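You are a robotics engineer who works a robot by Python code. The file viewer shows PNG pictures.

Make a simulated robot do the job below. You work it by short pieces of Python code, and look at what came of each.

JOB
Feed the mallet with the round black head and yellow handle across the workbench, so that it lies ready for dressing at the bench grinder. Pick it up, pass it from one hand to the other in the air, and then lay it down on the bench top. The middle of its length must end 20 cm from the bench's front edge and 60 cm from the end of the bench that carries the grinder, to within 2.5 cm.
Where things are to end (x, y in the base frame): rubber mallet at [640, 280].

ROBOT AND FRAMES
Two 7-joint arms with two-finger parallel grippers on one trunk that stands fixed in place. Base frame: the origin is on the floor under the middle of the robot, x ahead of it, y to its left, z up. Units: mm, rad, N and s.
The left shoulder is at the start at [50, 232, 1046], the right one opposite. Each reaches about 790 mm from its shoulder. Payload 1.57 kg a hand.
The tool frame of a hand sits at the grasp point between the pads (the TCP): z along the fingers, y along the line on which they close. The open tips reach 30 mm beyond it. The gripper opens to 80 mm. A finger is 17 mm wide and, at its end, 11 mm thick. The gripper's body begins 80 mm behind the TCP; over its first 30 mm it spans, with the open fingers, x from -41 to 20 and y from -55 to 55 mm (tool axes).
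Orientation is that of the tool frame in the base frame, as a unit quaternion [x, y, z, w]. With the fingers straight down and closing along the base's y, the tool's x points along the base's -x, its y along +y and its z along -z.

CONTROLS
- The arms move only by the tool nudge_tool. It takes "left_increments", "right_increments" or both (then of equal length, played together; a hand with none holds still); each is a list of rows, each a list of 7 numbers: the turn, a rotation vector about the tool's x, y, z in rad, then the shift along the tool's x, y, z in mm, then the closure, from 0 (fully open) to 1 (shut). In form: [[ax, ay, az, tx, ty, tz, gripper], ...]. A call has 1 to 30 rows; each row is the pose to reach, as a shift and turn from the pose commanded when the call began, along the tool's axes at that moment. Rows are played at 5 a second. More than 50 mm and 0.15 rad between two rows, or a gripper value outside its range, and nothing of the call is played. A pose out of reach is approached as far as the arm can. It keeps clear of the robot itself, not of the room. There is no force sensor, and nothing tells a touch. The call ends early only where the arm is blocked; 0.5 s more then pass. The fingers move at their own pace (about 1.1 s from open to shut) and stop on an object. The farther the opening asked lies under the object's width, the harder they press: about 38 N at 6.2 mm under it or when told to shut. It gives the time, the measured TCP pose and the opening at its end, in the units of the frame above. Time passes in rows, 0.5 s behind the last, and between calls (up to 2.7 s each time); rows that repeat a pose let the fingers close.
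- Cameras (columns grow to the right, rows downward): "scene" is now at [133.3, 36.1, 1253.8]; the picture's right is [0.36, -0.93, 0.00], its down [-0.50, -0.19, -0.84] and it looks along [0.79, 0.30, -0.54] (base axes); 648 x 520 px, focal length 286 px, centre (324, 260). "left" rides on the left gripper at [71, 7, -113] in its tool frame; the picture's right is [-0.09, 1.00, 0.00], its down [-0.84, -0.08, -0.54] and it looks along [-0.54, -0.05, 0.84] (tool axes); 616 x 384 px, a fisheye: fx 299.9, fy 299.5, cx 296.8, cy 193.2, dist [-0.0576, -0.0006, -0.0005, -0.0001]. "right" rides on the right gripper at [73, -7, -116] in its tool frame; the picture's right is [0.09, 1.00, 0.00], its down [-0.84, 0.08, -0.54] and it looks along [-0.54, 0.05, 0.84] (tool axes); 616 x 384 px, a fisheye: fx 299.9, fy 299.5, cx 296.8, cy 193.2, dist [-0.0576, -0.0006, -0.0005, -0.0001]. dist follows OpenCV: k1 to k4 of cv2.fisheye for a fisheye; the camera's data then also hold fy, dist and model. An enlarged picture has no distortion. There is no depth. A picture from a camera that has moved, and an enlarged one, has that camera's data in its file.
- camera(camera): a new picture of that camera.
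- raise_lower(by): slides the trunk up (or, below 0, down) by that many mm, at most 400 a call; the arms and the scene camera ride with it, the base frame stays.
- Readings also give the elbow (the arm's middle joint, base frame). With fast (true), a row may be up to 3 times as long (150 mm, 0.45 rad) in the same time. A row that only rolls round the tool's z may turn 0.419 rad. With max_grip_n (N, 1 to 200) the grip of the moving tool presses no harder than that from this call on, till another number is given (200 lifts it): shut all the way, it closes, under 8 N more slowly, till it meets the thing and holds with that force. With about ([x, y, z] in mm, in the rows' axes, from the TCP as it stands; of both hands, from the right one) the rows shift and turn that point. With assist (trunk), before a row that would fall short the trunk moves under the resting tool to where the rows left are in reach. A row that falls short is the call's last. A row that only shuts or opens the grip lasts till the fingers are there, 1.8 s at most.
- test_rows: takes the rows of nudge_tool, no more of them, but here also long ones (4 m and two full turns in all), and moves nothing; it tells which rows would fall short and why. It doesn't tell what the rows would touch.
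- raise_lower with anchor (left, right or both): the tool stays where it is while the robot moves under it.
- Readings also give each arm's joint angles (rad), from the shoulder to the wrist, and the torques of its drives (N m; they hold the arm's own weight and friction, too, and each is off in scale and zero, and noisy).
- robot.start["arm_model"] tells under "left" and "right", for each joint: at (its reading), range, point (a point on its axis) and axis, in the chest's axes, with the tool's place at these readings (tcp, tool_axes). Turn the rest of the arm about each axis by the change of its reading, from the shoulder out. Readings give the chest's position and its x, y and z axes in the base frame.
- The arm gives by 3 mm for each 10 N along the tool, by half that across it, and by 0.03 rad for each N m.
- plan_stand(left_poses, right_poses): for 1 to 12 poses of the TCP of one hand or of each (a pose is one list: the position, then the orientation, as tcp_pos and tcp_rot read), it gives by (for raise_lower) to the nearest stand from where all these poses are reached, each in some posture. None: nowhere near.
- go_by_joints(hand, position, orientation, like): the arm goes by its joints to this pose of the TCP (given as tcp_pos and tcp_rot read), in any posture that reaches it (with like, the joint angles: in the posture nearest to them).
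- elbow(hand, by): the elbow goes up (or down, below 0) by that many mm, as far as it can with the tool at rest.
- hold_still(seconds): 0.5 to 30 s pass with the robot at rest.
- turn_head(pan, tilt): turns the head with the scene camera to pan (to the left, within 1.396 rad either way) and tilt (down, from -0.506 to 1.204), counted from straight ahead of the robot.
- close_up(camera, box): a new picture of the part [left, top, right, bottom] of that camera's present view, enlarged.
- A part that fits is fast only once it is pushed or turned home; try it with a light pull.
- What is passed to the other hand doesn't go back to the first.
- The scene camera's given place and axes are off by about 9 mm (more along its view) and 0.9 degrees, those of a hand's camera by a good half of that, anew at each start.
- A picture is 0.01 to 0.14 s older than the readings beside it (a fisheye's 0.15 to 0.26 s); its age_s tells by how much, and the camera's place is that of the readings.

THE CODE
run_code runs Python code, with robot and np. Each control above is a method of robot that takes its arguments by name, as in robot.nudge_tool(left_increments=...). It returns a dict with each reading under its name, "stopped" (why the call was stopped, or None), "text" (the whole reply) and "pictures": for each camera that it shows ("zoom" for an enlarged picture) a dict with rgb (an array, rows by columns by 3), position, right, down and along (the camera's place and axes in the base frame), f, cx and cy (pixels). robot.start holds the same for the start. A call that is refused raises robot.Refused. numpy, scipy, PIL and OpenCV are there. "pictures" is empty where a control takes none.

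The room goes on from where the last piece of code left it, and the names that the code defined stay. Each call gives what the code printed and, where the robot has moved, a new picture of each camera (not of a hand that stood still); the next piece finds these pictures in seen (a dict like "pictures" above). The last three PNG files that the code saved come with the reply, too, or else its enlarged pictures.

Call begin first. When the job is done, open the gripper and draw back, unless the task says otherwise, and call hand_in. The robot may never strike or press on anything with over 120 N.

Request:
begin()

```text
The code runs in /workdir/runs/start0.
time: 0.0
left_tcp_pos: [275.2, 359.8, 1160.7]
left_tcp_rot: [-0.001, 1.0, 0.0, 0.001]
left_width: 80.1
left_joint angles: [0.18, 2.3, 0.415, 1.686, 2.436, -1.962, 0.394]
left_joint torques: [3.46, 6.54, 2.81, -2.79, 0.1, -0.02, -0.02]
left_elbow: [32.7, 445.9, 1247.6]
right_tcp_pos: [347.2, 18.2, 1222.7]
right_tcp_rot: [0.0, 1.0, 0.001, 0.0]
right_width: 79.8
right_joint angles: [2.616, -0.093, -1.871, 0.817, -0.527, 2.011, -2.15]
right_joint torques: [8.49, 5.06, 2.69, -3.42, 0.05, 0.0, 0.11]
right_elbow: [198.5, -185.3, 1292.8]
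trunk travel left (down, up): [-214.0, 228.0]
chest position: [-0.5, -0.3, 1046.0]
chest axes: [[1.0, 0.0, 0.0], [0.0, 1.0, 0.0], [0.0, 0.0, 1.0]]
head pan, tilt: [0.37, 0.567]
at 0 s; pictures: scene, right, left
```

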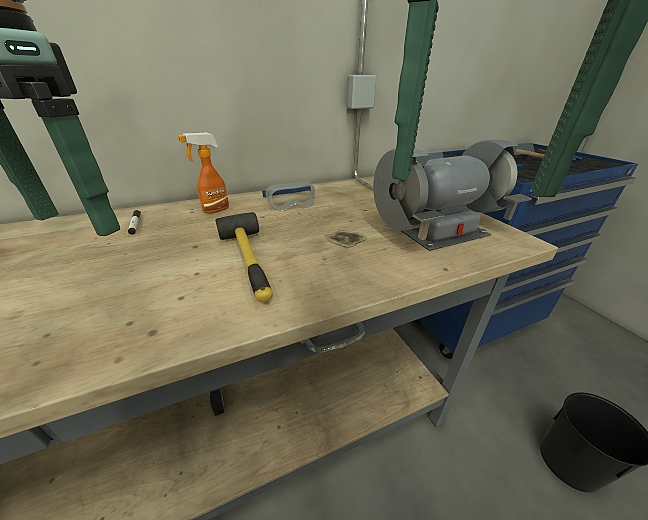

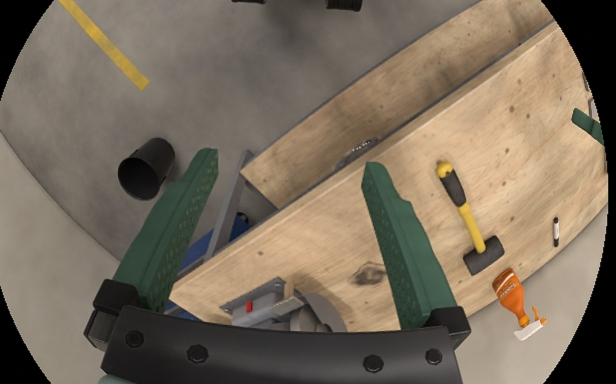

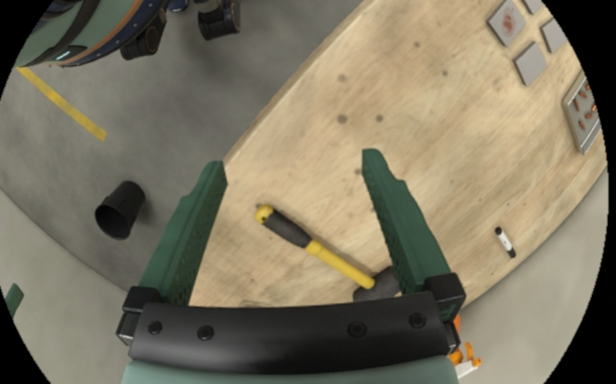

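```python
import json
s=robot.start
print(s.keys())
for k,v in s.items():
    if k not in('pictures','text'): print(k, v)
for c,p in s['pictures'].items():
    print(c,{k:v for k,v in p.items() if k!='rgb'}, p['rgb'].shape)
r=robot.close_up(camera='scene',box=[180,180,340,320])
print(r['text'])
```

```text
dict_keys(['stopped', 'text', 'time', 'left_tcp_pos', 'left_tcp_rot', 'left_width', 'left_joint angles', 'left_joint torques', 'left_elbow', 'right_tcp_pos', 'right_tcp_rot', 'right_width', 'right_joint angles', 'right_joint torques', 'right_elbow', 'trunk travel left (down, up)', 'chest position', 'chest axes', 'head pan, tilt', 'pictures', 'arm_model'])
stopped None
time 0.0
left_tcp_pos [275.2, 359.8, 1160.7]
left_tcp_rot [-0.001, 1.0, 0.0, 0.001]
left_width 80.1
left_joint angles [0.18, 2.3, 0.415, 1.686, 2.436, -1.962, 0.394]
left_joint torques [3.46, 6.54, 2.81, -2.79, 0.1, -0.02, -0.02]
left_elbow [32.7, 445.9, 1247.6]
right_tcp_pos [347.2, 18.2, 1222.7]
right_tcp_rot [0.0, 1.0, 0.001, 0.0]
right_width 79.8
right_joint angles [2.616, -0.093, -1.871, 0.817, -0.527, 2.011, -2.15]
right_joint torques [8.49, 5.06, 2.69, -3.42, 0.05, 0.0, 0.11]
right_elbow [198.5, -185.3, 1292.8]
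trunk travel left (down, up) [-214.0, 228.0]
chest position [-0.5, -0.3, 1046.0]
chest axes [[1.0, 0.0, 0.0], [0.0, 1.0, 0.0], [0.0, 0.0, 1.0]]
head pan, tilt [0.37, 0.567]
arm_model {'left': {'at': [0.18064, 2.30052, 0.41574, 1.68686, 2.437, -1.96088, 0.3941], 'range': [[-1.15192, 2.96706], [-0.40143, 2.56563], [-2.56563, 2.56563], [0.03491, 2.51327], [-2.86234, 2.86234], [-2.00713, 2.00713], [-3.00197, 3.00197]], 'point': [[50.0, 167.7, 0.0], [50.0, 232.1, 0.0], [39.4, 297.9, 57.9], [31.7, 446.2, 202.4], [109.1, 428.1, 251.2], [274.6, 359.6, 325.2], [274.7, 359.6, 270.2]], 'axis': [[0.0, -1.0, 0.0], [0.9837, 0.0, 0.1796], [0.1197, -0.7454, -0.6558], [0.5198, 0.6099, -0.5982], [-0.854, 0.3538, -0.3815], [-0.3825, -0.924, -0.0007], [-0.0014, -0.0002, 1.0]], 'slides': [False, False, False, False, False, False, False], 'tcp': [274.9, 359.6, 115.2], 'tool_axes': [[-1.0, -0.0017, -0.0014], [-0.0017, 1.0, 0.0002], [0.0014, 0.0002, -1.0]]}, 'right': {'at': [2.61642, -0.0925, -1.87099, 0.81647, -0.52744, 2.00992, -2.15077], 'range': [[-1.15192, 2.96706], [-0.40143, 2.56563], [-2.56563, 2.56563], [0.03491, 2.51327], [-2.86234, 2.86234], [-2.00713, 2.00713], [-3.00197, 3.00197]], 'point': [[50.0, -167.7, 0.0], [50.0, -232.1, 0.0], [94.1, -223.9, 76.1], [201.3, -185.9, 249.2], [250.9, -128.6, 303.7], [347.0, 18.0, 386.4], [347.0, 18.1, 331.4]], 'axis': [[0.0, -1.0, 0.0], [0.8652, 0.0, -0.5014], [0.4992, 0.0924, 0.8615], [-0.8402, 0.2944, 0.4553], [0.4961, 0.7564, 0.4263], [-0.8362, 0.5484, 0.0], [0.0007, 0.0011, -1.0]], 'slides': [False, False, False, False, False, False, False], 'tcp': [347.1, 18.3, 176.4], 'tool_axes': [[-1.0, 0.0005, -0.0007], [0.0005, 1.0, 0.0011], [0.0007, 0.0011, -1.0]]}}
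scene {'position': array([ 133.3,   36.1, 1253.8]), 'right': array([ 0.361 , -0.9326,  0.    ]), 'down': array([-0.5016, -0.1941, -0.843 ]), 'along': array([ 0.7862,  0.3043, -0.5379]), 'f': 285.9, 'cx': 324.0, 'cy': 260.0, 'age_s': 0.088} (520, 648, 3)
right {'position': array([ 274.4,   11. , 1338.7]), 'right': array([-0.0909,  0.9959,  0.0021]), 'down': array([0.8375, 0.0753, 0.5412]), 'along': array([ 0.5388,  0.0509, -0.8409]), 'f': 299.9, 'cx': 296.8, 'cy': 193.2, 'fy': 299.5, 'dist': array([-0.0576, -0.0006, -0.0005, -0.0001]), 'model': 'fisheye', 'age_s': 0.207} (384, 616, 3)
left {'position': array([ 205.2,  366.3, 1273.2]), 'right': array([ 0.0905,  0.9959, -0.    ]), 'down': array([ 0.8366, -0.076 ,  0.5426]), 'along': array([ 0.5403, -0.0491, -0.84  ]), 'f': 299.9, 'cx': 296.8, 'cy': 193.2, 'fy': 299.5, 'dist': array([-0.0576, -0.0006, -0.0005, -0.0001]), 'model': 'fisheye', 'age_s': 0.229} (384, 616, 3)
3.71 times; it has an f, cx and cy of its own
at 0 s; pictures: 002_zoom.png
```

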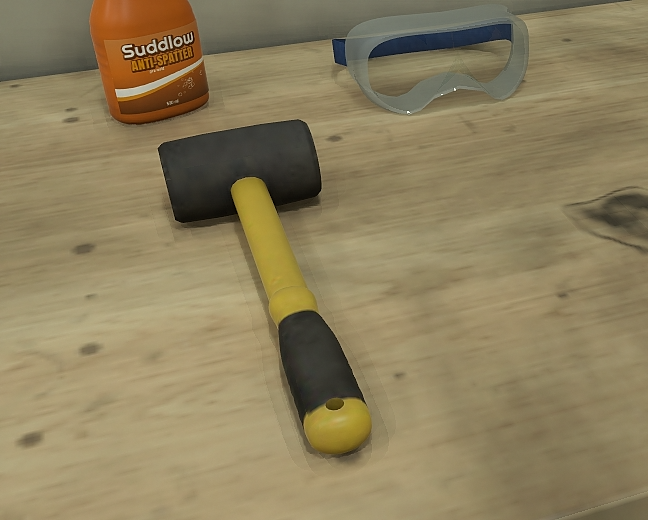

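```python
import numpy as np, cv2
from scipy.spatial.transform import Rotation as Rot
from PIL import Image
np.set_printoptions(precision=3,suppress=True)
def ray(p,u,v):
    if p.get('model')=='fisheye':
        K=np.array([[p['f'],0,p['cx']],[0,p['fy'],p['cy']],[0,0,1.]])
        xd=(u-p['cx'])/p['f']; yd=(v-p['cy'])/p['fy']; td=np.hypot(xd,yd); t=td; k=p['dist']
        for _ in range(20):
            f=t*(1+k[0]*t**2+k[1]*t**4+k[2]*t**6+k[3]*t**8)-td
            df=1+3*k[0]*t**2+5*k[1]*t**4+7*k[2]*t**6+9*k[3]*t**8
            t-=f/df
        s=np.sin(t)/max(td,1e-9)
        d=p['right']*xd*s+p['down']*yd*s+p['along']*np.cos(t)
    else:
        d=p['right']*(u-p['cx'])/p['f']+p['down']*(v-p['cy'])/p.get('fy',p['f'])+p['along']
    return np.array(p['position'],float), d/np.linalg.norm(d)
def proj(p,X):
    X=np.asarray(X,float)-p['position']; x,y,z=X@p['right'],X@p['down'],X@p['along']
    if p.get('model')=='fisheye':
        r=np.hypot(x,y); t=np.arctan2(r,z); k=p['dist']
        td=t*(1+k[0]*t**2+k[1]*t**4+k[2]*t**6+k[3]*t**8)
        return np.array([p['cx']+p['f']*td*x/r,p['cy']+p['fy']*td*y/r])
    return np.array([p['cx']+p['f']*x/z,p['cy']+p.get('fy',p['f'])*y/z])
def onz(p,u,v,z):
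    o,d=ray(p,u,v); return o+d*(z-o[2])/d[2]
def tri(*obs):
    A=np.zeros((3,3));b=np.zeros(3);rs=[]
    for p,u,v in obs:
        o,d=ray(p,u,v);M=np.eye(3)-np.outer(d,d);A+=M;b+=M@o;rs.append((o,d))
    X=np.linalg.solve(A,b)
    return X,[round(float(np.linalg.norm(np.cross(X-o,d))),1) for o,d in rs]
P0=robot.start['pictures']; Z0=r['pictures']['zoom']
print('butt',tri((P0['scene'],263.5,294),(P0['right'],444,169),(P0['left'],264,214)))
print('neck',tri((P0['scene'],240,231),(P0['right'],481,250),(P0['left'],371,285)))
print('marker',tri((P0['scene'],134,222),(P0['right'],556,231),(P0['left'],505,242)))
print('corner',tri((P0['scene'],557,247),(P0['right'],172,287)))
r=robot.turn_head(pan=1.0,tilt=0.6); print(r['text']); S1=r['pictures']
print(S1.keys())
```

```text
butt (array([473.28 , 291.055, 914.104]), [4.8, 1.2, 3.8])
neck (array([649.519, 464.79 , 930.113]), [5.4, 4.2, 6.7])
marker (array([592.296, 756.653, 929.59 ]), [5.5, 4.3, 8.4])
corner (array([ 783.047, -220.8  ,  959.718]), [5.9, 5.9])
time: 1.4
left_tcp_pos: [275.2, 359.8, 1160.7]
left_tcp_rot: [-0.001, 1.0, 0.0, 0.001]
left_width: 80.1
left_joint angles: [0.18, 2.3, 0.415, 1.686, 2.436, -1.962, 0.394]
left_joint torques: [3.41, 6.51, 2.91, -2.76, 0.1, -0.03, -0.01]
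left_elbow: [32.7, 445.9, 1247.6]
right_tcp_pos: [347.3, 18.2, 1222.7]
right_tcp_rot: [0.0, 1.0, 0.001, 0.0]
right_width: 79.8
right_joint angles: [2.616, -0.093, -1.871, 0.817, -0.527, 2.011, -2.15]
right_joint torques: [8.46, 4.89, 2.7, -3.59, 0.08, 0.02, 0.09]
right_elbow: [198.5, -185.3, 1292.8]
trunk travel left (down, up): [-214.0, 228.0]
chest position: [-0.5, -0.3, 1046.0]
chest axes: [[1.0, 0.0, 0.0], [0.0, 1.0, 0.0], [0.0, 0.0, 1.0]]
head pan, tilt: [1.002, 0.6]
dict_keys([])
at 1 s; pictures: scene
```

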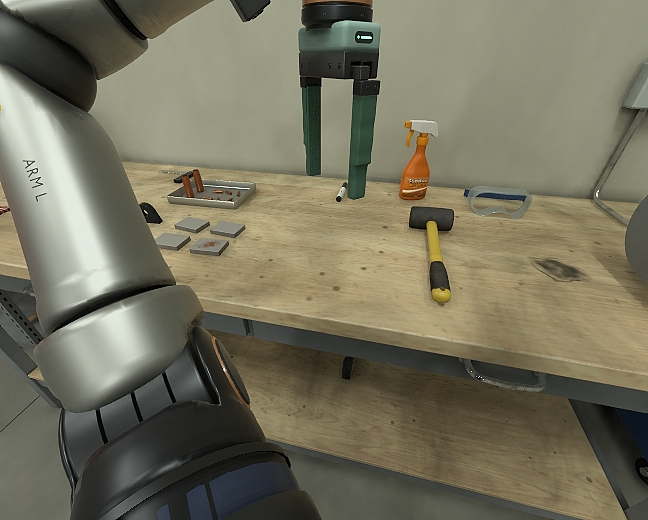

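```python
S1=dict(seen)
print({k:v for k,v in S1['scene'].items() if k!='rgb'})
print('butt',tri((P0['scene'],263.5,294),(P0['right'],444,169),(P0['left'],264,214),(S1['scene'],441,295)))
print('neck',tri((P0['scene'],240,231),(P0['right'],481,250),(P0['left'],371,285),(S1['scene'],432,224)))
print('spot',tri((P0['scene'],118,359),(P0['left'],342,119),(S1['scene'],310,297)))
for z in (880,900,920):
    print(z,[onz(P0['scene'],*q,z).round()[:2] for q in [(557,247),(300,329),(0,417),(263,294),(240,231)]], [onz(S1['scene'],*q,z).round()[:2] for q in [(640,375),(200,298),(441,295),(432,224)]])
def save(p,name,box=None,k=3):
    im=Image.fromarray(p['rgb'])
    if box: im=im.crop(box)
    im=im.resize((im.width*k,im.height*k),Image.BICUBIC); im.save(name)
save(P0['scene'],'a.png',k=2);save(P0['left'],'b.png',k=2);save(P0['right'],'c.png',k=2)
```

```text
{'position': array([  93.3,   83.3, 1250.6]), 'right': array([ 0.842, -0.539,  0.   ]), 'down': array([-0.305, -0.476, -0.825]), 'along': array([ 0.445,  0.695, -0.565]), 'f': 285.9, 'cx': 324.0, 'cy': 260.0, 'age_s': 0.113}
butt (array([472.964, 291.495, 914.401]), [5.1, 0.7, 3.6, 1.5])
neck (array([649.31 , 464.888, 930.302]), [5.5, 4.0, 6.7, 0.6])
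spot (array([295.935, 416.389, 911.528]), [15.9, 33.3, 17.6])
880 [array([ 959., -298.]), array([453., 205.]), array([171., 505.]), array([514., 317.]), array([737., 530.])] [array([611.,  45.]), array([115., 558.]), array([512., 315.]), array([737., 526.])]
900 [array([ 915., -280.]), array([436., 196.]), array([169., 480.]), array([493., 302.]), array([705., 504.])] [array([583.,  47.]), array([114., 533.]), array([489., 302.]), array([702., 502.])]
920 [array([ 870., -263.]), array([419., 187.]), array([167., 455.]), array([473., 287.]), array([673., 477.])] [array([555.,  49.]), array([112., 507.]), array([466., 290.]), array([667., 478.])]
at 1 s; pictures: a.png, b.png, c.png
```

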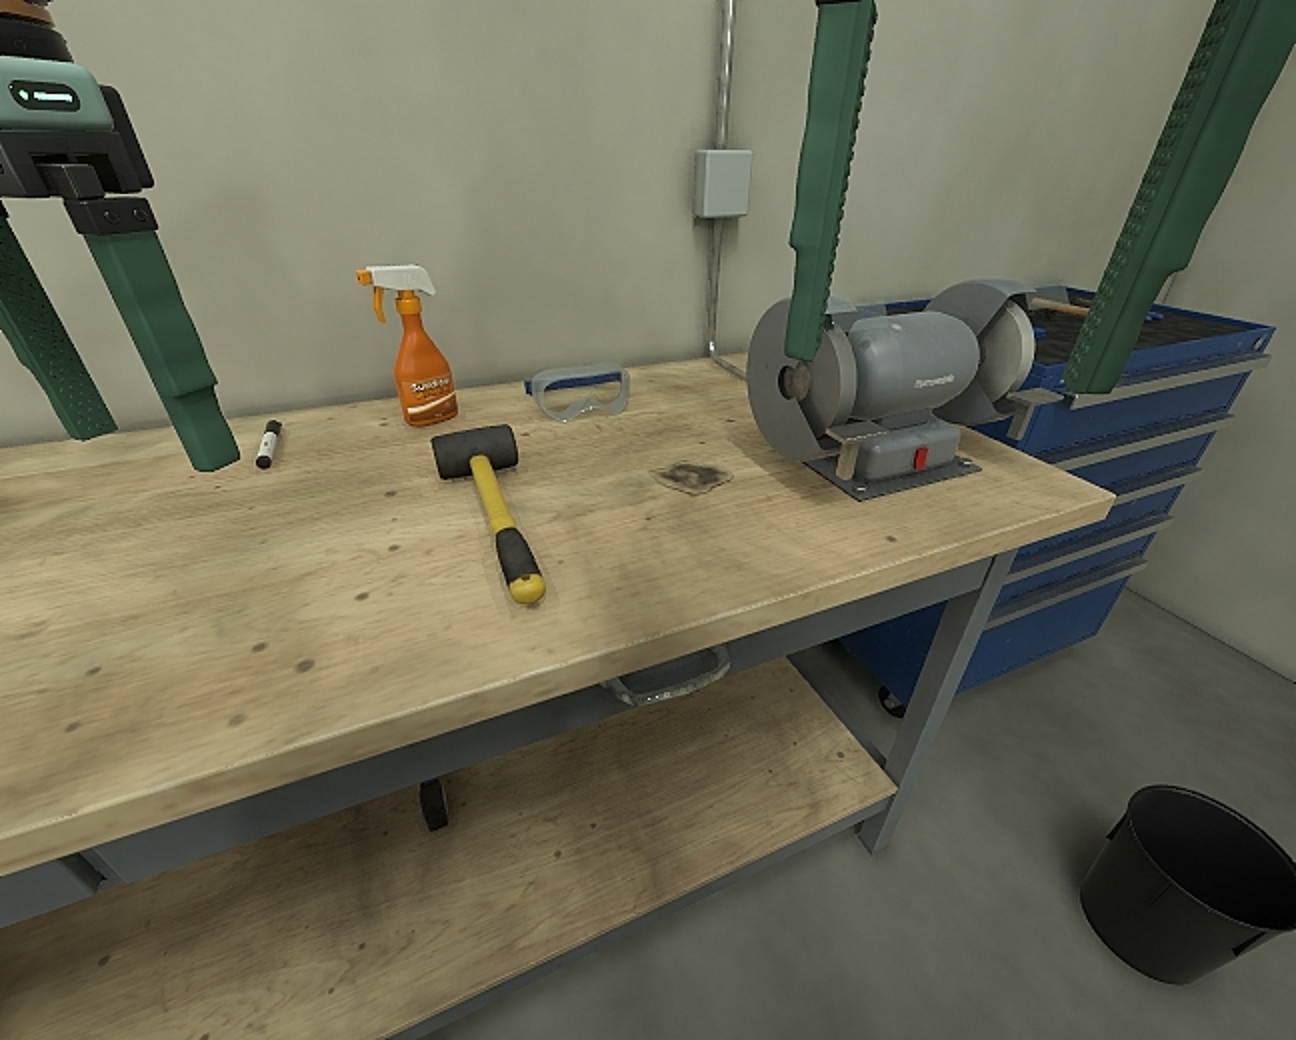

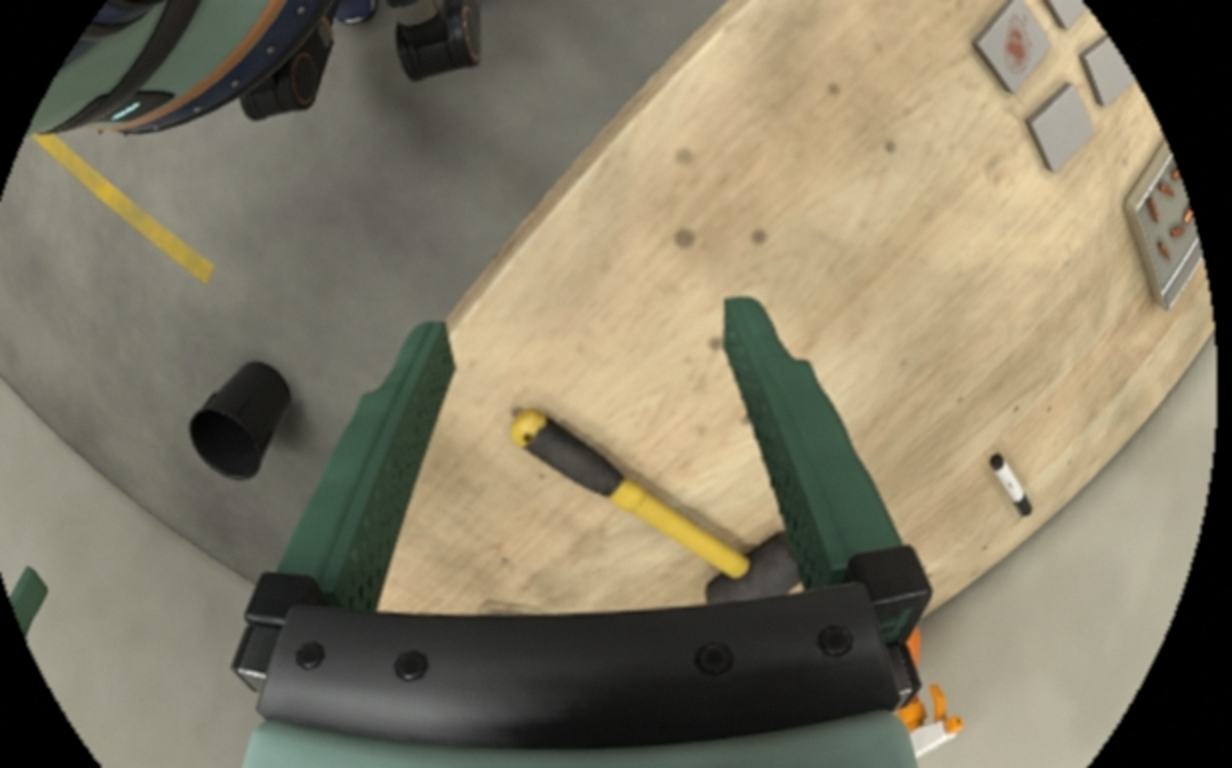

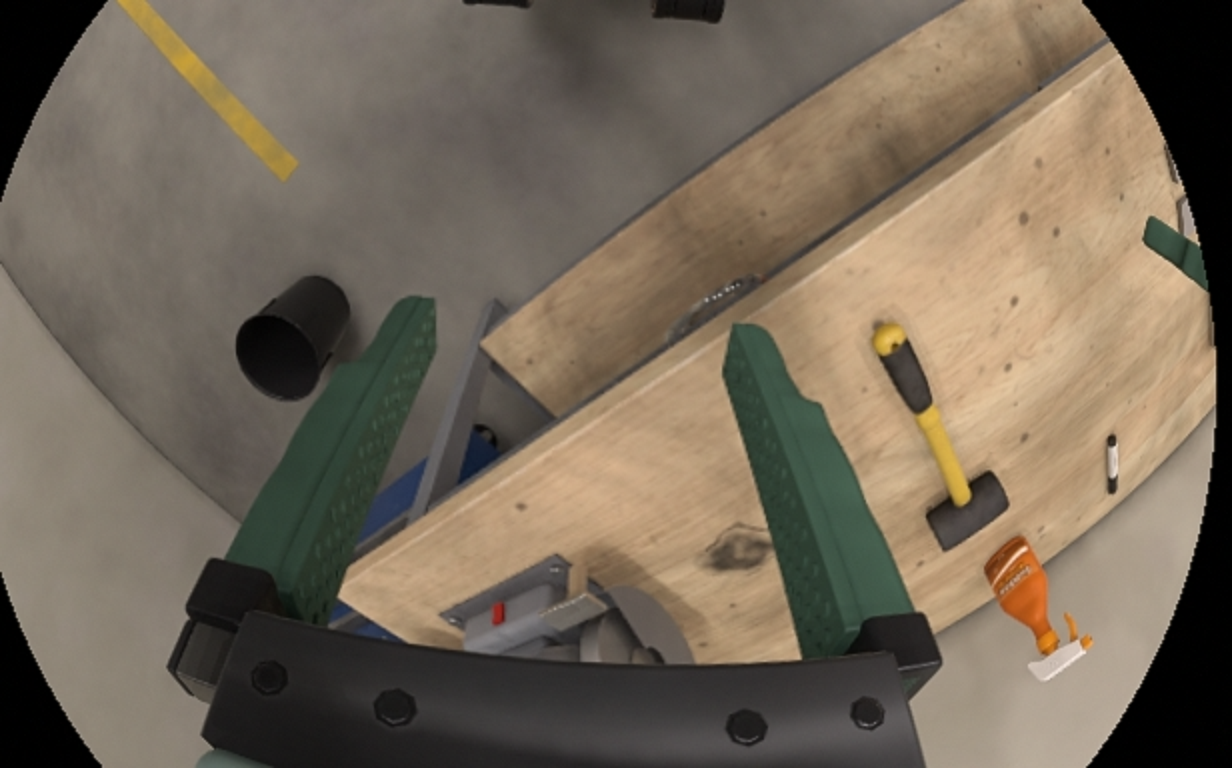

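```python
from scipy.optimize import least_squares
AM=robot.start['arm_model']
def fk(hand,q,cz=1046.):
    m=AM[hand]; R=np.eye(3); t=np.zeros(3); pts=[]
    for i in range(7):
        a=np.array(m['axis'][i]);a=a/np.linalg.norm(a);p=np.array(m['point'][i])
        pts.append(R@p+t+[0,0,cz])
        Ri=Rot.from_rotvec(a*(q[i]-m['at'][i])).as_matrix()
        t=R@(p-Ri@p)+t; R=R@Ri
    T=np.array(m['tool_axes']).T
    return R@np.array(m['tcp'])+t+[0,0,cz], R@T, np.array(pts)
def ik(hand,P,R,q0,cz=1046.,w=0.5):
    rg=np.array(AM[hand]['range'])
    def f(q):
        p,r,_=fk(hand,q,cz)
        return np.r_[p-P,200*Rot.from_matrix(r@R.T).as_rotvec(),w*(q-q0)]
    s=least_squares(f,np.clip(q0,rg[:,0]+.02,rg[:,1]-.02),bounds=(rg[:,0]+.01,rg[:,1]-.01))
    return s.x,np.linalg.norm(s.fun[:6])
def toolR(yaw,tilt,camtop=False):
    # fingers point down, leaning by tilt toward heading yaw (deg)
    h=np.array([np.cos(np.radians(yaw)),np.sin(np.radians(yaw)),0]);t=np.radians(tilt)
    z=h*np.sin(t)-np.array([0,0,1.])*np.cos(t); y=np.array([-h[1],h[0],0])
    if camtop:y=-y
    return np.c_[np.cross(y,z),y,z]
def pose(P,R): return [float(x) for x in P]+[float(x) for x in Rot.from_matrix(R).as_quat()]
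for th in (35,40,45,50):
  for D in (700,720,740):
    P=np.array([50,-232,935])+D*np.array([.755,.655,0])
    try: a=robot.plan_stand(right_poses=[pose(P,toolR(41,th,True))]); print(th,D,a['text'][:200])
    except Exception as e: print(th,D,e)
rng=np.random.default_rng(0)
def sols(hand,P,R,cz=1046.,n=25):
    rg=np.array(AM[hand]['range']);out=[]
    for i in range(n):
        q,e=ik(hand,P,R,rng.uniform(rg[:,0],rg[:,1]),cz,w=0.01)
        if e<1: out.append((q,fk(hand,q,cz)[2][3]))
    return out
for q,e in sols('right',np.array([50,-232,935])+720*np.array([.755,.655,0]),toolR(41,47,True),1070,12): print(q,e)
```

```text
35 700 by: None
35 720 by: None
35 740 by: None
40 700 by: None
40 720 by: None
40 740 by: None
45 700 by: None
45 720 by: None
45 740 by: None
50 700 by: 0.0
50 720 by: None
50 740 by: None
at 1 s; pictures: scene
```

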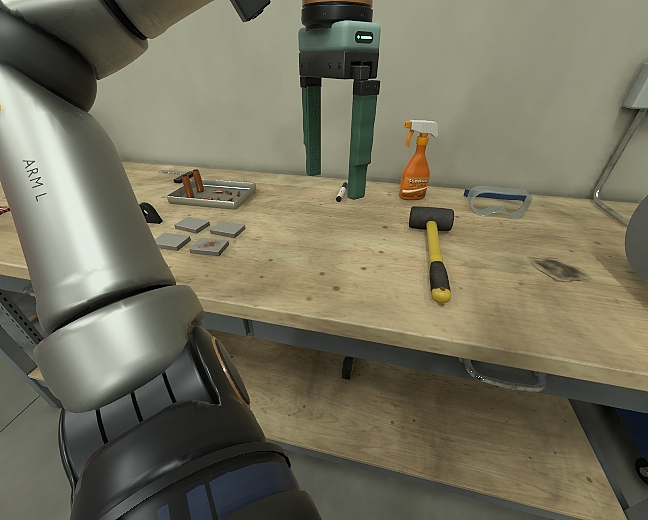

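```python
def best(hand,P,R,n=6,czs=(1046,)):
    rg=np.array(AM[hand]['range']);b=(1e9,None,None)
    for cz in czs:
        for i in range(n):
            q,e=ik(hand,P,R,rng.uniform(rg[:,0],rg[:,1]),cz,w=0.01)
            if e<b[0]: b=(e,q,cz)
            if e<.5: return b
    return b
T=np.array([640,280,930.])
for yaw in (41,55,70,90):
  g=np.array([np.cos(np.radians(yaw)),np.sin(np.radians(yaw)),0])
  for th in (30,45,55):
    row=[]
    for off in (60,80,100,130):
        e,q,cz=best('right',T-off*g,toolR(yaw,th,True),n=4,czs=(1070,))
        row.append(round(e,1))
    print(yaw,th,row,q)
```

```text
41 30 [np.float64(147.6), np.float64(25.7), np.float64(47.8), np.float64(0.0)] [ 1.851 -0.341 -1.924  0.815 -1.286  0.96   0.442]
41 45 [np.float64(8.8), np.float64(52.4), np.float64(35.4), np.float64(0.0)] [ 1.684 -0.137 -1.695  1.186 -1.959  0.87   0.818]
41 55 [np.float64(0.0), np.float64(0.0), np.float64(0.0), np.float64(0.0)] [ 1.075 -0.186 -1.011  1.336 -2.713  1.146  0.502]
55 30 [np.float64(39.2), np.float64(25.3), np.float64(9.8), np.float64(0.0)] [ 1.93  -0.356 -2.261  0.704  2.501 -0.854  2.992]
55 45 [np.float64(7.0), np.float64(0.0), np.float64(0.0), np.float64(0.0)] [ 1.05  -0.341 -0.577  1.096  0.522 -1.333  2.992]
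55 55 [np.float64(0.0), np.float64(0.0), np.float64(0.0), np.float64(0.0)] [ 1.517  0.046 -1.56   1.245 -1.955  0.641  0.407]
70 30 [np.float64(49.1), np.float64(36.2), np.float64(23.8), np.float64(6.1)] [ 1.65  -0.391 -1.573  0.257 -1.227  1.175 -0.619]
70 45 [np.float64(22.2), np.float64(9.5), np.float64(0.0), np.float64(0.0)] [ 1.657 -0.11  -1.744  0.742  2.141 -0.8    2.595]
70 55 [np.float64(7.9), np.float64(0.0), np.float64(0.0), np.float64(0.0)] [ 1.043 -0.391 -0.202  0.912  0.637 -1.28   2.401]
90 30 [np.float64(76.1), np.float64(68.0), np.float64(60.6), np.float64(50.7)] [ 1.582 -0.391 -0.921  0.138  1.378 -1.233  2.061]
90 45 [np.float64(60.2), np.float64(53.1), np.float64(46.8), np.float64(38.1)] [ 1.607 -0.327 -2.049  0.138 -0.344  1.104 -1.263]
90 55 [np.float64(53.1), np.float64(46.6), np.float64(40.6), np.float64(32.6)] [ 1.469 -0.316 -0.571  0.138  1.445 -1.156  1.823]
at 1 s; pictures: none, as the robot has not moved
```

```python
ST=dict(robot.start)
def upd(r):
    for k,v in r.items():
        if k not in('pictures','text'): ST[k]=v
    return r
def cur(hand): return np.array(ST[hand+'_tcp_pos'],float),Rot.from_quat(ST[hand+'_tcp_rot']).as_matrix()
GR={'left':0.,'right':0.}
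def mkrows(hand,P,R=None,g=None,vmax=30,wmax=0.10,n=None,ease=True,hold=0):
    p0,R0=cur(hand); R=R0 if R is None else R; P=np.asarray(P,float)
    g=GR[hand] if g is None else g
    rv=Rot.from_matrix(R0.T@R).as_rotvec(); d=R0.T@(P-p0)
    k=1.5 if ease else 1
    if n is None: n=int(max(1,np.ceil(k*np.linalg.norm(d)/vmax),np.ceil(k*np.linalg.norm(rv)/wmax)))
    rows=[]
    for i in range(1,n+1):
        s=i/n
        if ease: s=3*s*s-2*s**3
        rows.append([float(x) for x in np.r_[rv*s,d*s,g]])
    return rows+[rows[-1]]*hold
def show(hand):
    p,R=cur(hand); print(hand,'pos',p,'z',R[:,2],'y',R[:,1],'w',ST[hand+'_width'],'\n  q',ST[hand+'_joint angles'],'tau',ST[hand+'_joint torques'],'elbow',ST[hand+'_elbow'],'chest',ST['chest position'][2])
def move(hand,P,R=None,g=None,test=True,kw={},**k):
    rows=mkrows(hand,P,R,g,**k)
    assert len(rows)<=30,len(rows)
    r=upd(robot.nudge_tool(**{hand+'_increments':rows},**kw))
    if g is not None: GR[hand]=g
    print('stopped:',r['stopped'],'err',cur(hand)[0]-P); show(hand); return r
def test(hand,P,R=None,**k):
    rows=mkrows(hand,P,R,**k); r=robot.test_rows(**{hand+'_increments':rows}); print(len(rows),r['text']); return r
test('left',[540,360,1070],toolR(45,15))
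```

```text
14 every row is in reach
at 1 s; pictures: scene
```

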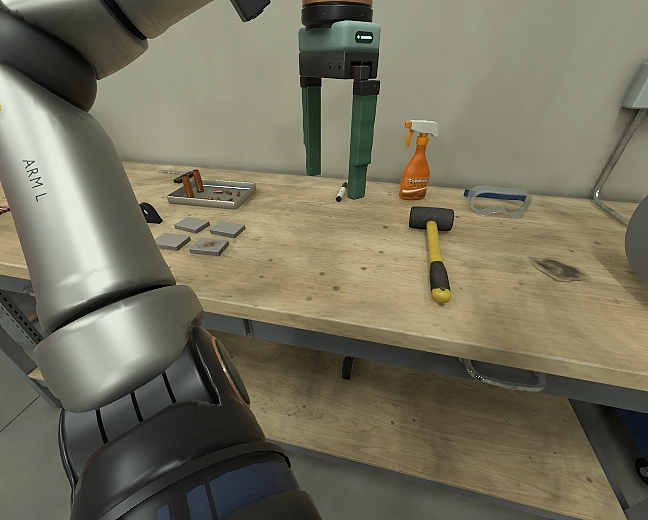

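```python
r=move('left',[540,360,1070],toolR(45,15))
r=upd(robot.turn_head(pan=0.55,tilt=0.55))
```

```text
stopped: None err [0.6 0.  1.6]
left pos [ 540.6  360.  1071.6] z [ 0.183  0.185 -0.966] y [-0.708  0.706  0.001] w 80.1 
  q [-0.768, 2.52, 0.887, 1.107, 1.957, -1.611, 1.077] tau [10.9, 3.65, 3.46, -2.37, 0.02, 0.05, -0.04] elbow [232.2, 386.9, 1214.7] chest 1046.4
at 6 s; pictures: scene, left
```

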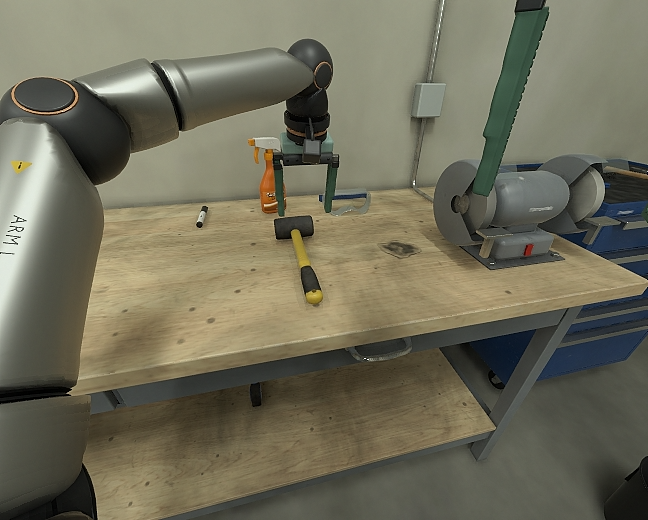

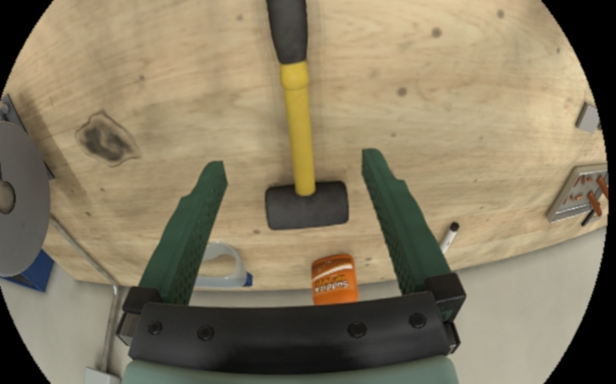

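```python
A=dict(seen)
A['lz']=robot.close_up(camera='left',box=[200,0,420,260])['pictures']['zoom']
r=move('left',[480,300,1060],toolR(45,0))
B={'left':robot.camera(camera='left')['pictures']['left']}
B['lz']=robot.close_up(camera='left',box=[170,20,430,330])['pictures']['zoom']
```

```text
stopped: None err [-1.  -0.8 -2.2]
left pos [ 479.   299.2 1057.8] z [-0.004 -0.002 -1.   ] y [-0.706  0.708  0.002] w 80.1 
  q [-0.733, 2.461, 0.937, 1.285, 2.176, -1.716, 1.229] tau [10.19, 3.77, 3.85, -2.35, 0.21, -0.1, -0.05] elbow [218.9, 405.5, 1215.0] chest 1046.4
at 7 s; pictures: scene, left, 023_zoom.png, 026_zoom.png
```

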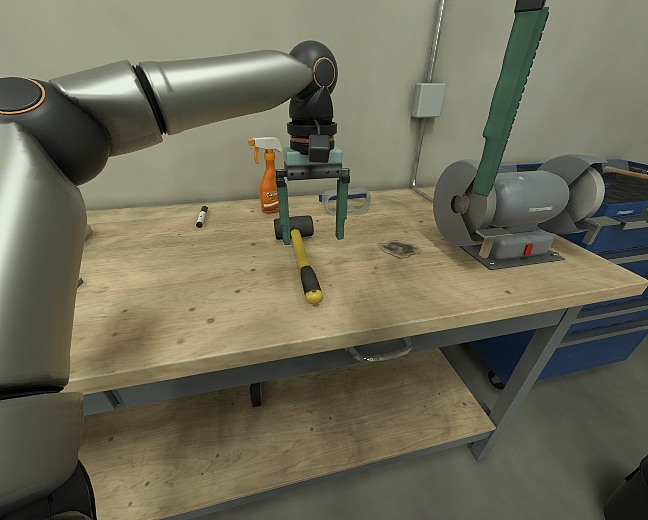

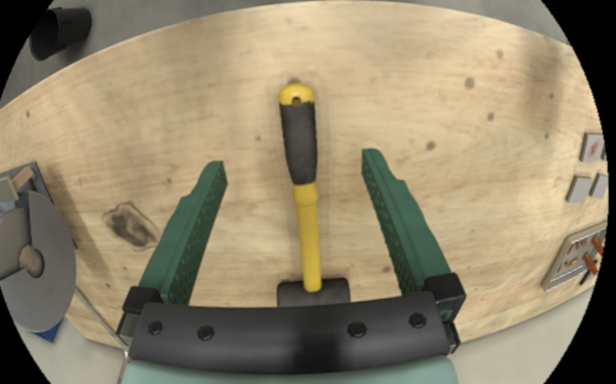

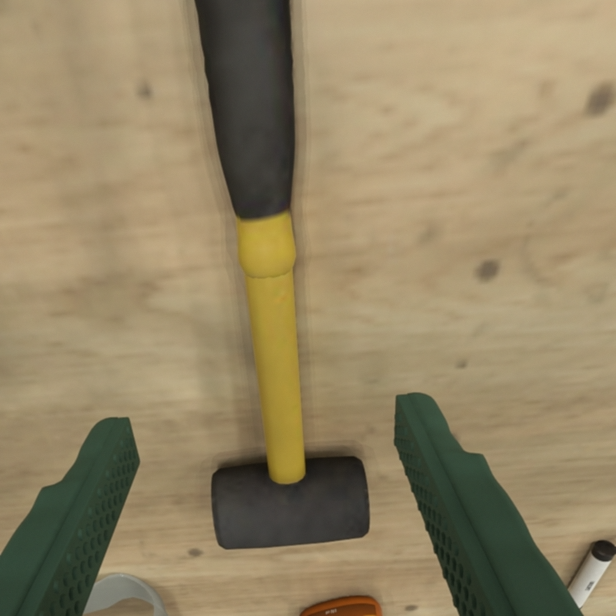

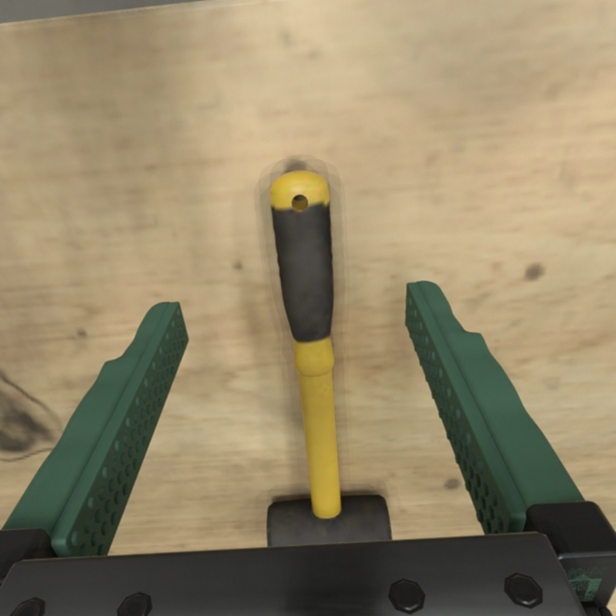

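```python
B['scene']=seen['scene']
for n,a,b in [('s1',(487,270),(451,484)),('s2',(601,98),(534,271)),('s3',(144,91),(237,266)),('necktop',(287,483),(327,517)),('gripend',(264,218),(313,341)),('collar',(270,277),(317,375))]:
    print(n,tri((A['lz'],*a),(B['lz'],*b)))
print('hole',tri((B['lz'],300,202),(Z0,335,404)))
print('gripend',tri((A['lz'],264,218),(B['lz'],313,341),(Z0,298,311)))
print('necktop',tri((A['lz'],287,483),(B['lz'],327,517),(Z0,247,178)))
print('spot',tri((B['left'],469.5,82.5),(P0['left'],342,119),(P0['right'],511.5,109)))
print('spot',tri((B['left'],490.5,117),(P0['left'],379.5,118.5),(P0['right'],528,116),(A['left'],500.5,13.5)))
# fingertips in the left camera vs the model
p,R=cur('left')
for sy in (-1,1):
    for sx in (-1,1):
        print(sx,sy,proj(B['lz'],p+R@[sx*6,sy*40,30]))
```

```text
s1 (array([ 475.971,  349.655, 1080.259]), [0.6, 0.6])
s2 (array([420.086, 466.132, 857.248]), [1.4, 1.4])
s3 (array([553.754, 302.484, 851.724]), [0.3, 0.3])
necktop (array([740.563, 555.285, 824.811]), [0.1, 0.1])
gripend (array([556.744, 376.051, 873.151]), [0.0, 0.0])
collar (array([582.285, 401.969, 864.781]), [0.2, 0.2])
hole (array([476.94 , 292.877, 927.03 ]), [3.5, 3.5])
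gripend (array([537.903, 355.349, 928.391]), [5.1, 5.2, 5.2])
necktop (array([633.764, 450.978, 950.317]), [5.7, 5.7, 3.8])
spot (array([335.726, 416.733, 899.865]), [4.7, 2.6, 5.1])
spot (array([339.304, 472.731, 895.985]), [2.8, 5.9, 7.7, 5.5])
-1 -1 [185.909 324.652]
1 -1 [177.91  293.022]
-1 1 [420.607 305.919]
1 1 [422.33  272.656]
at 7 s; pictures: none, as the robot has not moved
```

```python
VIEWS=[]
def snap(cam):
    p=robot.camera(camera=cam)['pictures'][cam]; p=dict(p); p['cam']=cam; VIEWS.append(p); return p
for d,c in [(P0['left'],'left'),(P0['right'],'right'),(P0['scene'],'scene'),(S1['scene'],'scene'),(A['left'],'left'),(A['scene'],'scene'),(B['left'],'left')]:
    d=dict(d); d['cam']=c; VIEWS.append(d)
ZL=[]
for P,yaw,t in [([470,440,1050],10,5),([520,380,1010],45,0),([590,290,1050],80,5),([520,340,1080],45,-8)]:
    r=test('left',P,toolR(yaw,t))
    if 'every row' not in r['text']: continue
    move('left',P,toolR(yaw,t)); snap('left')
    ZL.append(robot.close_up(camera='left',box=[150,0,450,310])['pictures']['zoom'])
```

```text
10 every row is in reach
stopped: None err [ 0.1  0.9 -0.7]
left pos [ 470.1  440.9 1049.3] z [ 0.093  0.012 -0.996] y [-0.171  0.985 -0.004] w 80.1 
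  q [-0.693, 2.194, 0.906, 1.215, 1.955, -1.733, 0.319] tau [9.65, 6.34, 3.98, -1.02, 0.07, 0.06, 0.04] elbow [179.5, 460.6, 1181.0] chest 1046.4
10 every row is in reach
stopped: None err [-0.9  0.9  1.4]
left pos [ 519.1  380.9 1011.4] z [-0.008 -0.001 -1.   ] y [-0.709  0.705  0.005] w 80.1 
  q [-0.89, 2.435, 0.89, 1.028, 2.098, -1.681, 0.96] tau [11.58, 3.77, 3.54, -1.95, 0.14, -0.07, 0.01] elbow [239.4, 410.4, 1183.0] chest 1044.6
10 left hand would fall short: row 6, 7, 8, 9, 10 (row 6: joint 1, 2 at its end (1 is at the shoulder); short by 17.0 mm and 0.087 rad; another posture of the arm reaches the last pose; with assist the robot looks for a place from which the rows are in reach)
4 left hand would fall short: row 4 (row 4: joint 2, 6 at its end (1 is at the shoulder); short by 7.0 mm and 0.017 rad; another posture of the arm reaches the last pose; with assist the robot looks for a place from which the rows are in reach)
at 12 s; pictures: scene, left, 031_zoom.png, 035_zoom.png
```

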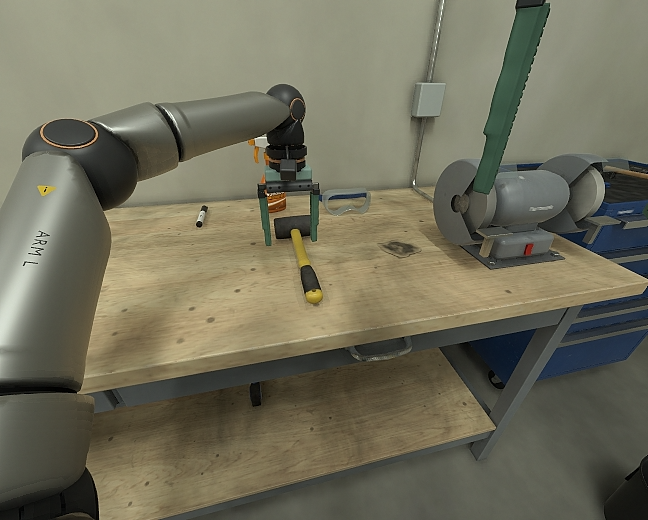

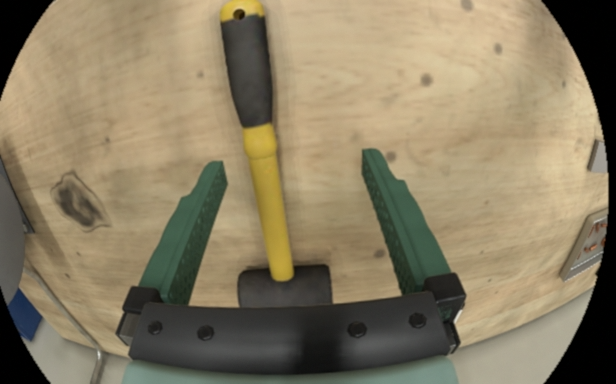

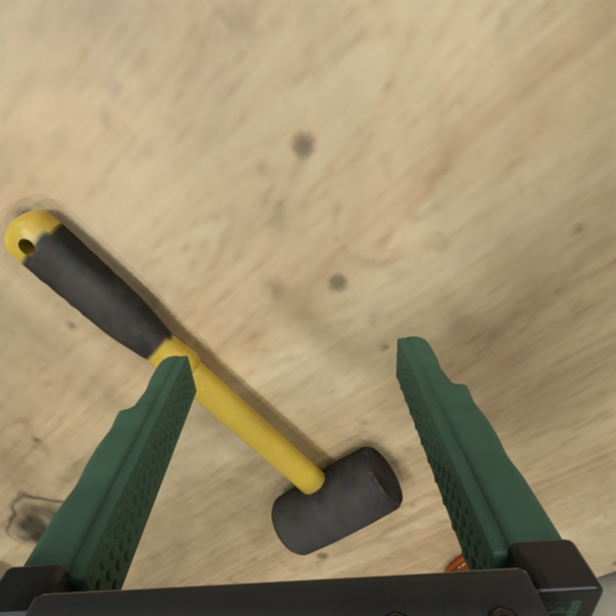

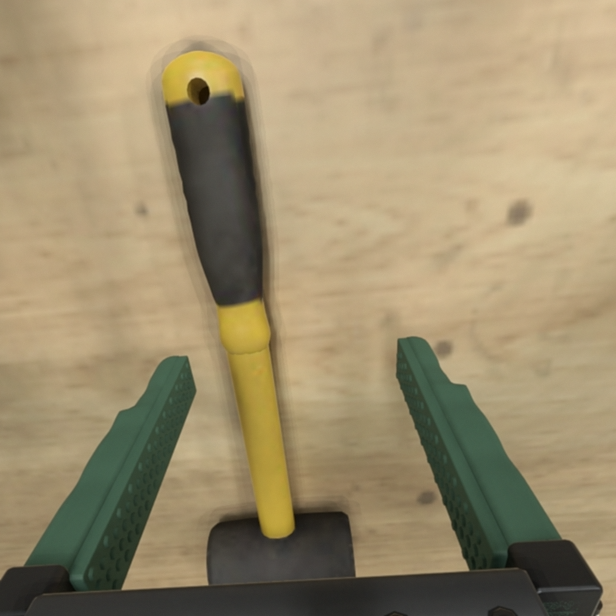

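```python
def projN(p,X):
    X=X-p['position']; x,y,z=X@p['right'],X@p['down'],X@p['along']
    if p.get('model')=='fisheye':
        r=np.hypot(x,y)+1e-9; t=np.arctan2(r,z); k=p['dist']
        td=t*(1+k[0]*t**2+k[1]*t**4+k[2]*t**6+k[3]*t**8)
        return np.stack([p['cx']+p['f']*td*x/r,p['cy']+p['fy']*td*y/r],-1)
    z=np.where(z>1,z,1e-3)
    return np.stack([p['cx']+p['f']*x/z,p['cy']+p.get('fy',p['f'])*y/z],-1)
X0,Y0,NX,NY=100,-350,950,1200
def ortho(p,z=900.):
    gx,gy=np.meshgrid(np.arange(NX)+X0,np.arange(NY)+Y0)
    uv=projN(p,np.stack([gx,gy,np.full(gx.shape,z)],-1).astype(float)).astype(np.float32)
    return cv2.remap(p['rgb'],uv[...,0],uv[...,1],cv2.INTER_CUBIC)
OR=[ortho(p) for p in VIEWS]
print([p['cam'] for p in VIEWS])
Image.fromarray(np.vstack([np.hstack([o[::-1] for o in OR[:3]]),np.hstack([o[::-1] for o in (OR[4],OR[6],OR[8])])])).resize((1425,1200)).save('a.png')
```

```text
['left', 'right', 'scene', 'scene', 'left', 'scene', 'left', 'left', 'left']
at 12 s; pictures: a.png
```

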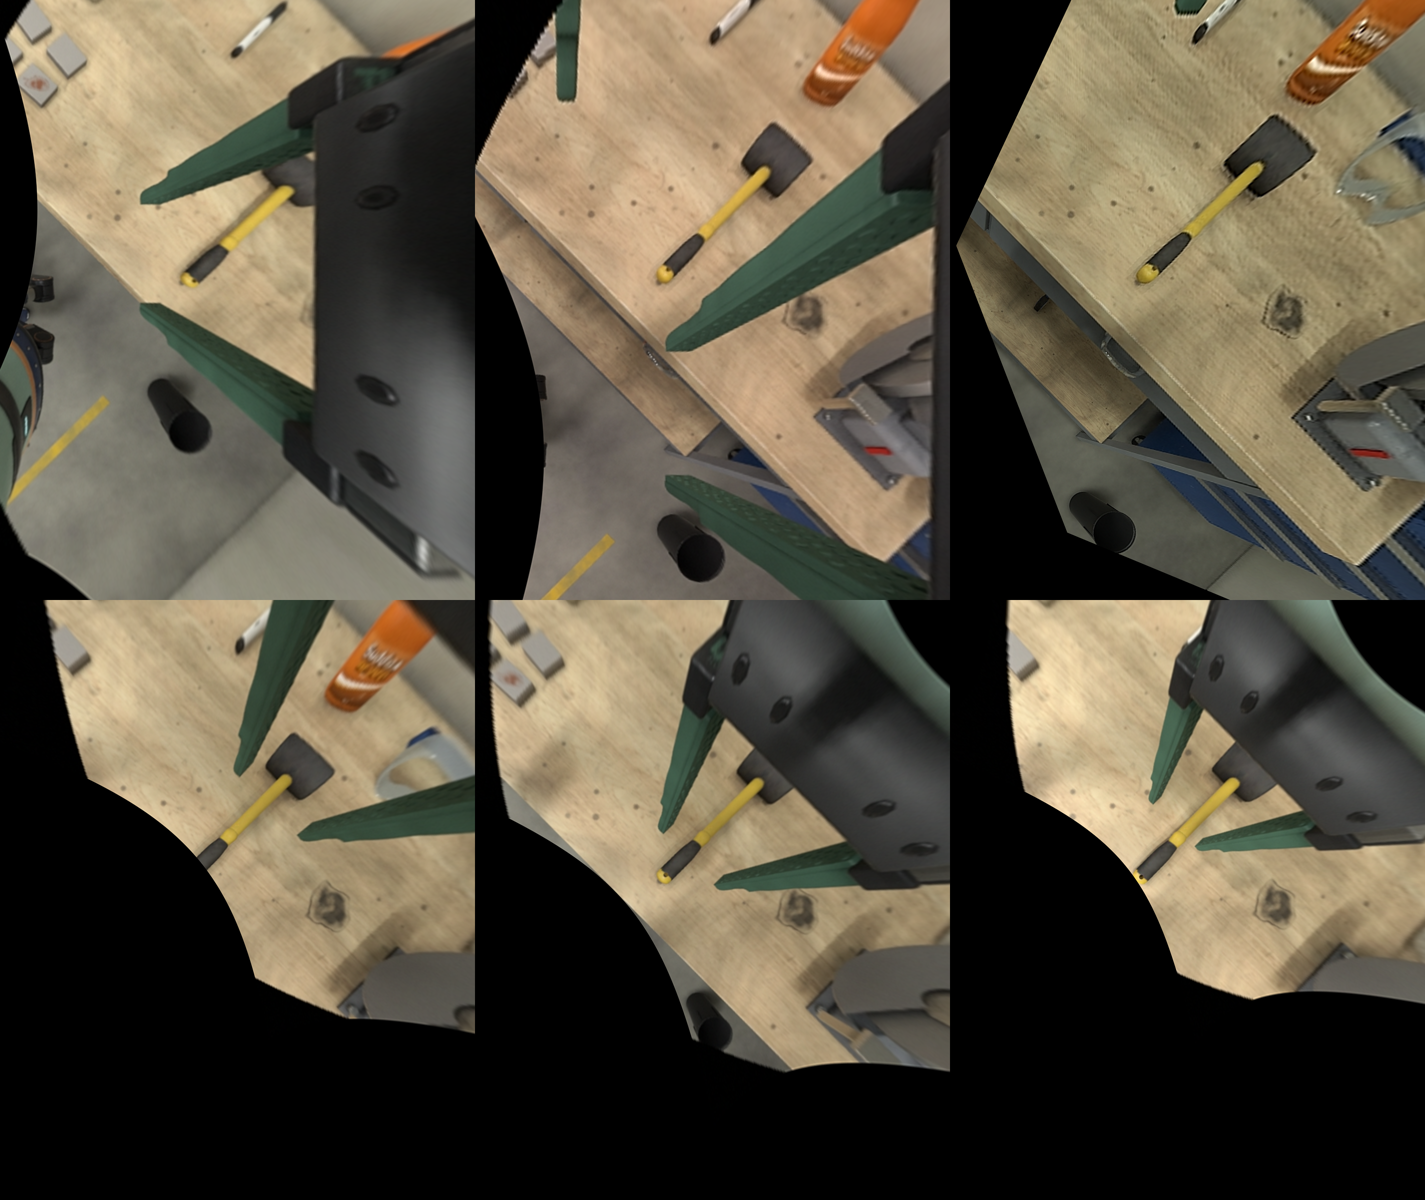

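```python
def prep(o):
    hsv=cv2.cvtColor(o,cv2.COLOR_RGB2HSV).astype(int)
    m=((hsv[...,0]>=10)&(hsv[...,0]<=27)&(hsv[...,1]>30)&(hsv[...,1]<140)&(hsv[...,2]>50)).astype(np.uint8)
    m=cv2.morphologyEx(m,cv2.MORPH_CLOSE,np.ones((5,5),np.uint8))
    gx,gy=np.meshgrid(np.arange(NX)+X0,np.arange(NY)+Y0)
    m&=(((gx-915)*.713+(gy+280)*.70)>15).astype(np.uint8)
    g=np.log(cv2.cvtColor(o,cv2.COLOR_RGB2GRAY).astype(np.float32)+5)
    return cv2.GaussianBlur(g,(0,0),1.8)-cv2.GaussianBlur(g,(0,0),8),m
def match(VIEWS,corr=lambda p:p,z=900.,srch=22):
    V=[corr(p) for p in VIEWS]
    PR=[prep(ortho(p,z)) for p in V]; H=24; tracks=[]; used=[]
    for ref in (6,4,0,1):
        g,m=PR[ref]; ok=cv2.erode(m,np.ones((2*H+1,)*2,np.uint8))
        c=cv2.goodFeaturesToTrack(g,60,0.02,25,mask=ok,blockSize=9)
        for x,y in c[:,0].astype(int):
            if x<H+srch or y<H+srch or x>=NX-H-srch or y>=NY-H-srch: continue
            if any(np.hypot(x-a,y-b)<22 for a,b in used): continue
            t=g[y-H:y+H+1,x-H:x+H+1]; tr=[]
            for i,(g2,m2) in enumerate(PR):
                s=cv2.matchTemplate(g2[y-H-srch:y+H+srch+1,x-H-srch:x+H+srch+1],t,cv2.TM_CCOEFF_NORMED)
                _,mx,_,(a,b)=cv2.minMaxLoc(s)
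                if mx<.72 or min(a,b)==0 or max(a,b)==2*srch: continue
                xx,yy=x+a-srch,y+b-srch
                if m2[yy-H:yy+H+1,xx-H:xx+H+1].mean()<.97: continue
                da=.5*(s[b,a-1]-s[b,a+1])/(s[b,a-1]-2*mx+s[b,a+1]);db=.5*(s[b-1,a]-s[b+1,a])/(s[b-1,a]-2*mx+s[b+1,a])
                tr.append((i,projN(V[i],np.array([xx+da+X0,yy+db+Y0,z]))))
            if len(tr)>=3: tracks.append(((x+X0,y+Y0),tr)); used.append((x,y))
    return tracks
def apply(p,e):
    q=dict(p); C=np.c_[p['right'],p['down'],p['along']]
    q['position']=p['position']+C@e[:3]; C=C@Rot.from_rotvec(e[3:]).as_matrix()
    q['right'],q['down'],q['along']=C.T; return q
def bundle(tracks,VIEWS):
    ci={'left':0,'right':1,'scene':2}; n=len(tracks); nv=len(VIEWS)
    byv=[[(k,uv) for k,(xy,tr) in enumerate(tracks) for i,uv in tr if i==v] for v in range(nv)]
    sig=np.r_[[3,3,3,.006,.006,.006]*2,[4,4,7,.01,.01,.01]]
    def f(x):
        E=x[:18].reshape(3,6); z=x[18]; W=x[19:19+6*nv].reshape(nv,6); XY=x[19+6*nv:].reshape(n,2); out=[x[:18]/sig,(W/[.5,.5,.5,.002,.002,.002]).ravel()]
        for v,l in enumerate(byv):
            if not l: continue
            q=apply(VIEWS[v],E[ci[VIEWS[v]['cam']]]+W[v]); ks=[k for k,_ in l]
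            out.append((projN(q,np.c_[XY[ks],np.full(len(ks),z)])-np.array([u for _,u in l])).ravel()/.4)
        return np.concatenate(out)
    x0=np.r_[np.zeros(18),900,np.zeros(6*nv),np.array([t[0] for t in tracks]).ravel()]
    s=least_squares(f,x0,loss='soft_l1',x_scale='jac')
    sd=np.sqrt(np.diag(np.linalg.inv(s.jac.T@s.jac)))
    print([len(l) for l in byv],'z',s.x[18],sd[18],'med res',np.median(abs(s.fun))*.4); print(s.x[:18].reshape(3,6)); print(sd[:18].reshape(3,6))
    return {c:s.x[6*i:6*i+6] for c,i in ci.items()},s.x[18]
tracks=match(VIEWS); print(len(tracks))
CE,ZT=bundle(tracks,VIEWS)
def C(p,cam=None): return apply(p,CE[cam or p['cam']])
tracks=match(VIEWS,C,ZT,8); CE,ZT=bundle(tracks,VIEWS)
```

```text
74
[31, 49, 44, 61, 50, 48, 52, 29, 47] z 899.4557212436282 2.2069962759562354 med res 0.08418993424257337
[[  2.527  -2.002 -16.175  -0.004  -0.001  -0.005]
 [  4.092  -1.622   0.974  -0.002  -0.005  -0.007]
 [ -4.079   0.951  -5.752  -0.007  -0.001  -0.011]]
[[0.952 1.335 1.752 0.002 0.002 0.002]
 [1.776 1.819 1.967 0.003 0.003 0.003]
 [1.168 1.882 1.697 0.002 0.002 0.002]]
[38, 61, 70, 75, 52, 72, 58, 31, 54] z 899.7011407983902 2.1398815460358924 med res 0.06636960948014803
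[[  2.291  -2.012 -16.56   -0.005  -0.001  -0.005]
 [  3.897  -1.372   0.752  -0.002  -0.005  -0.007]
 [ -3.967   0.69   -6.007  -0.008  -0.001  -0.011]]
[[0.881 1.288 1.727 0.002 0.002 0.002]
 [1.551 1.644 1.9   0.002 0.003 0.003]
 [1.113 1.784 1.594 0.002 0.002 0.002]]
at 12 s; pictures: none, as the robot has not moved
```

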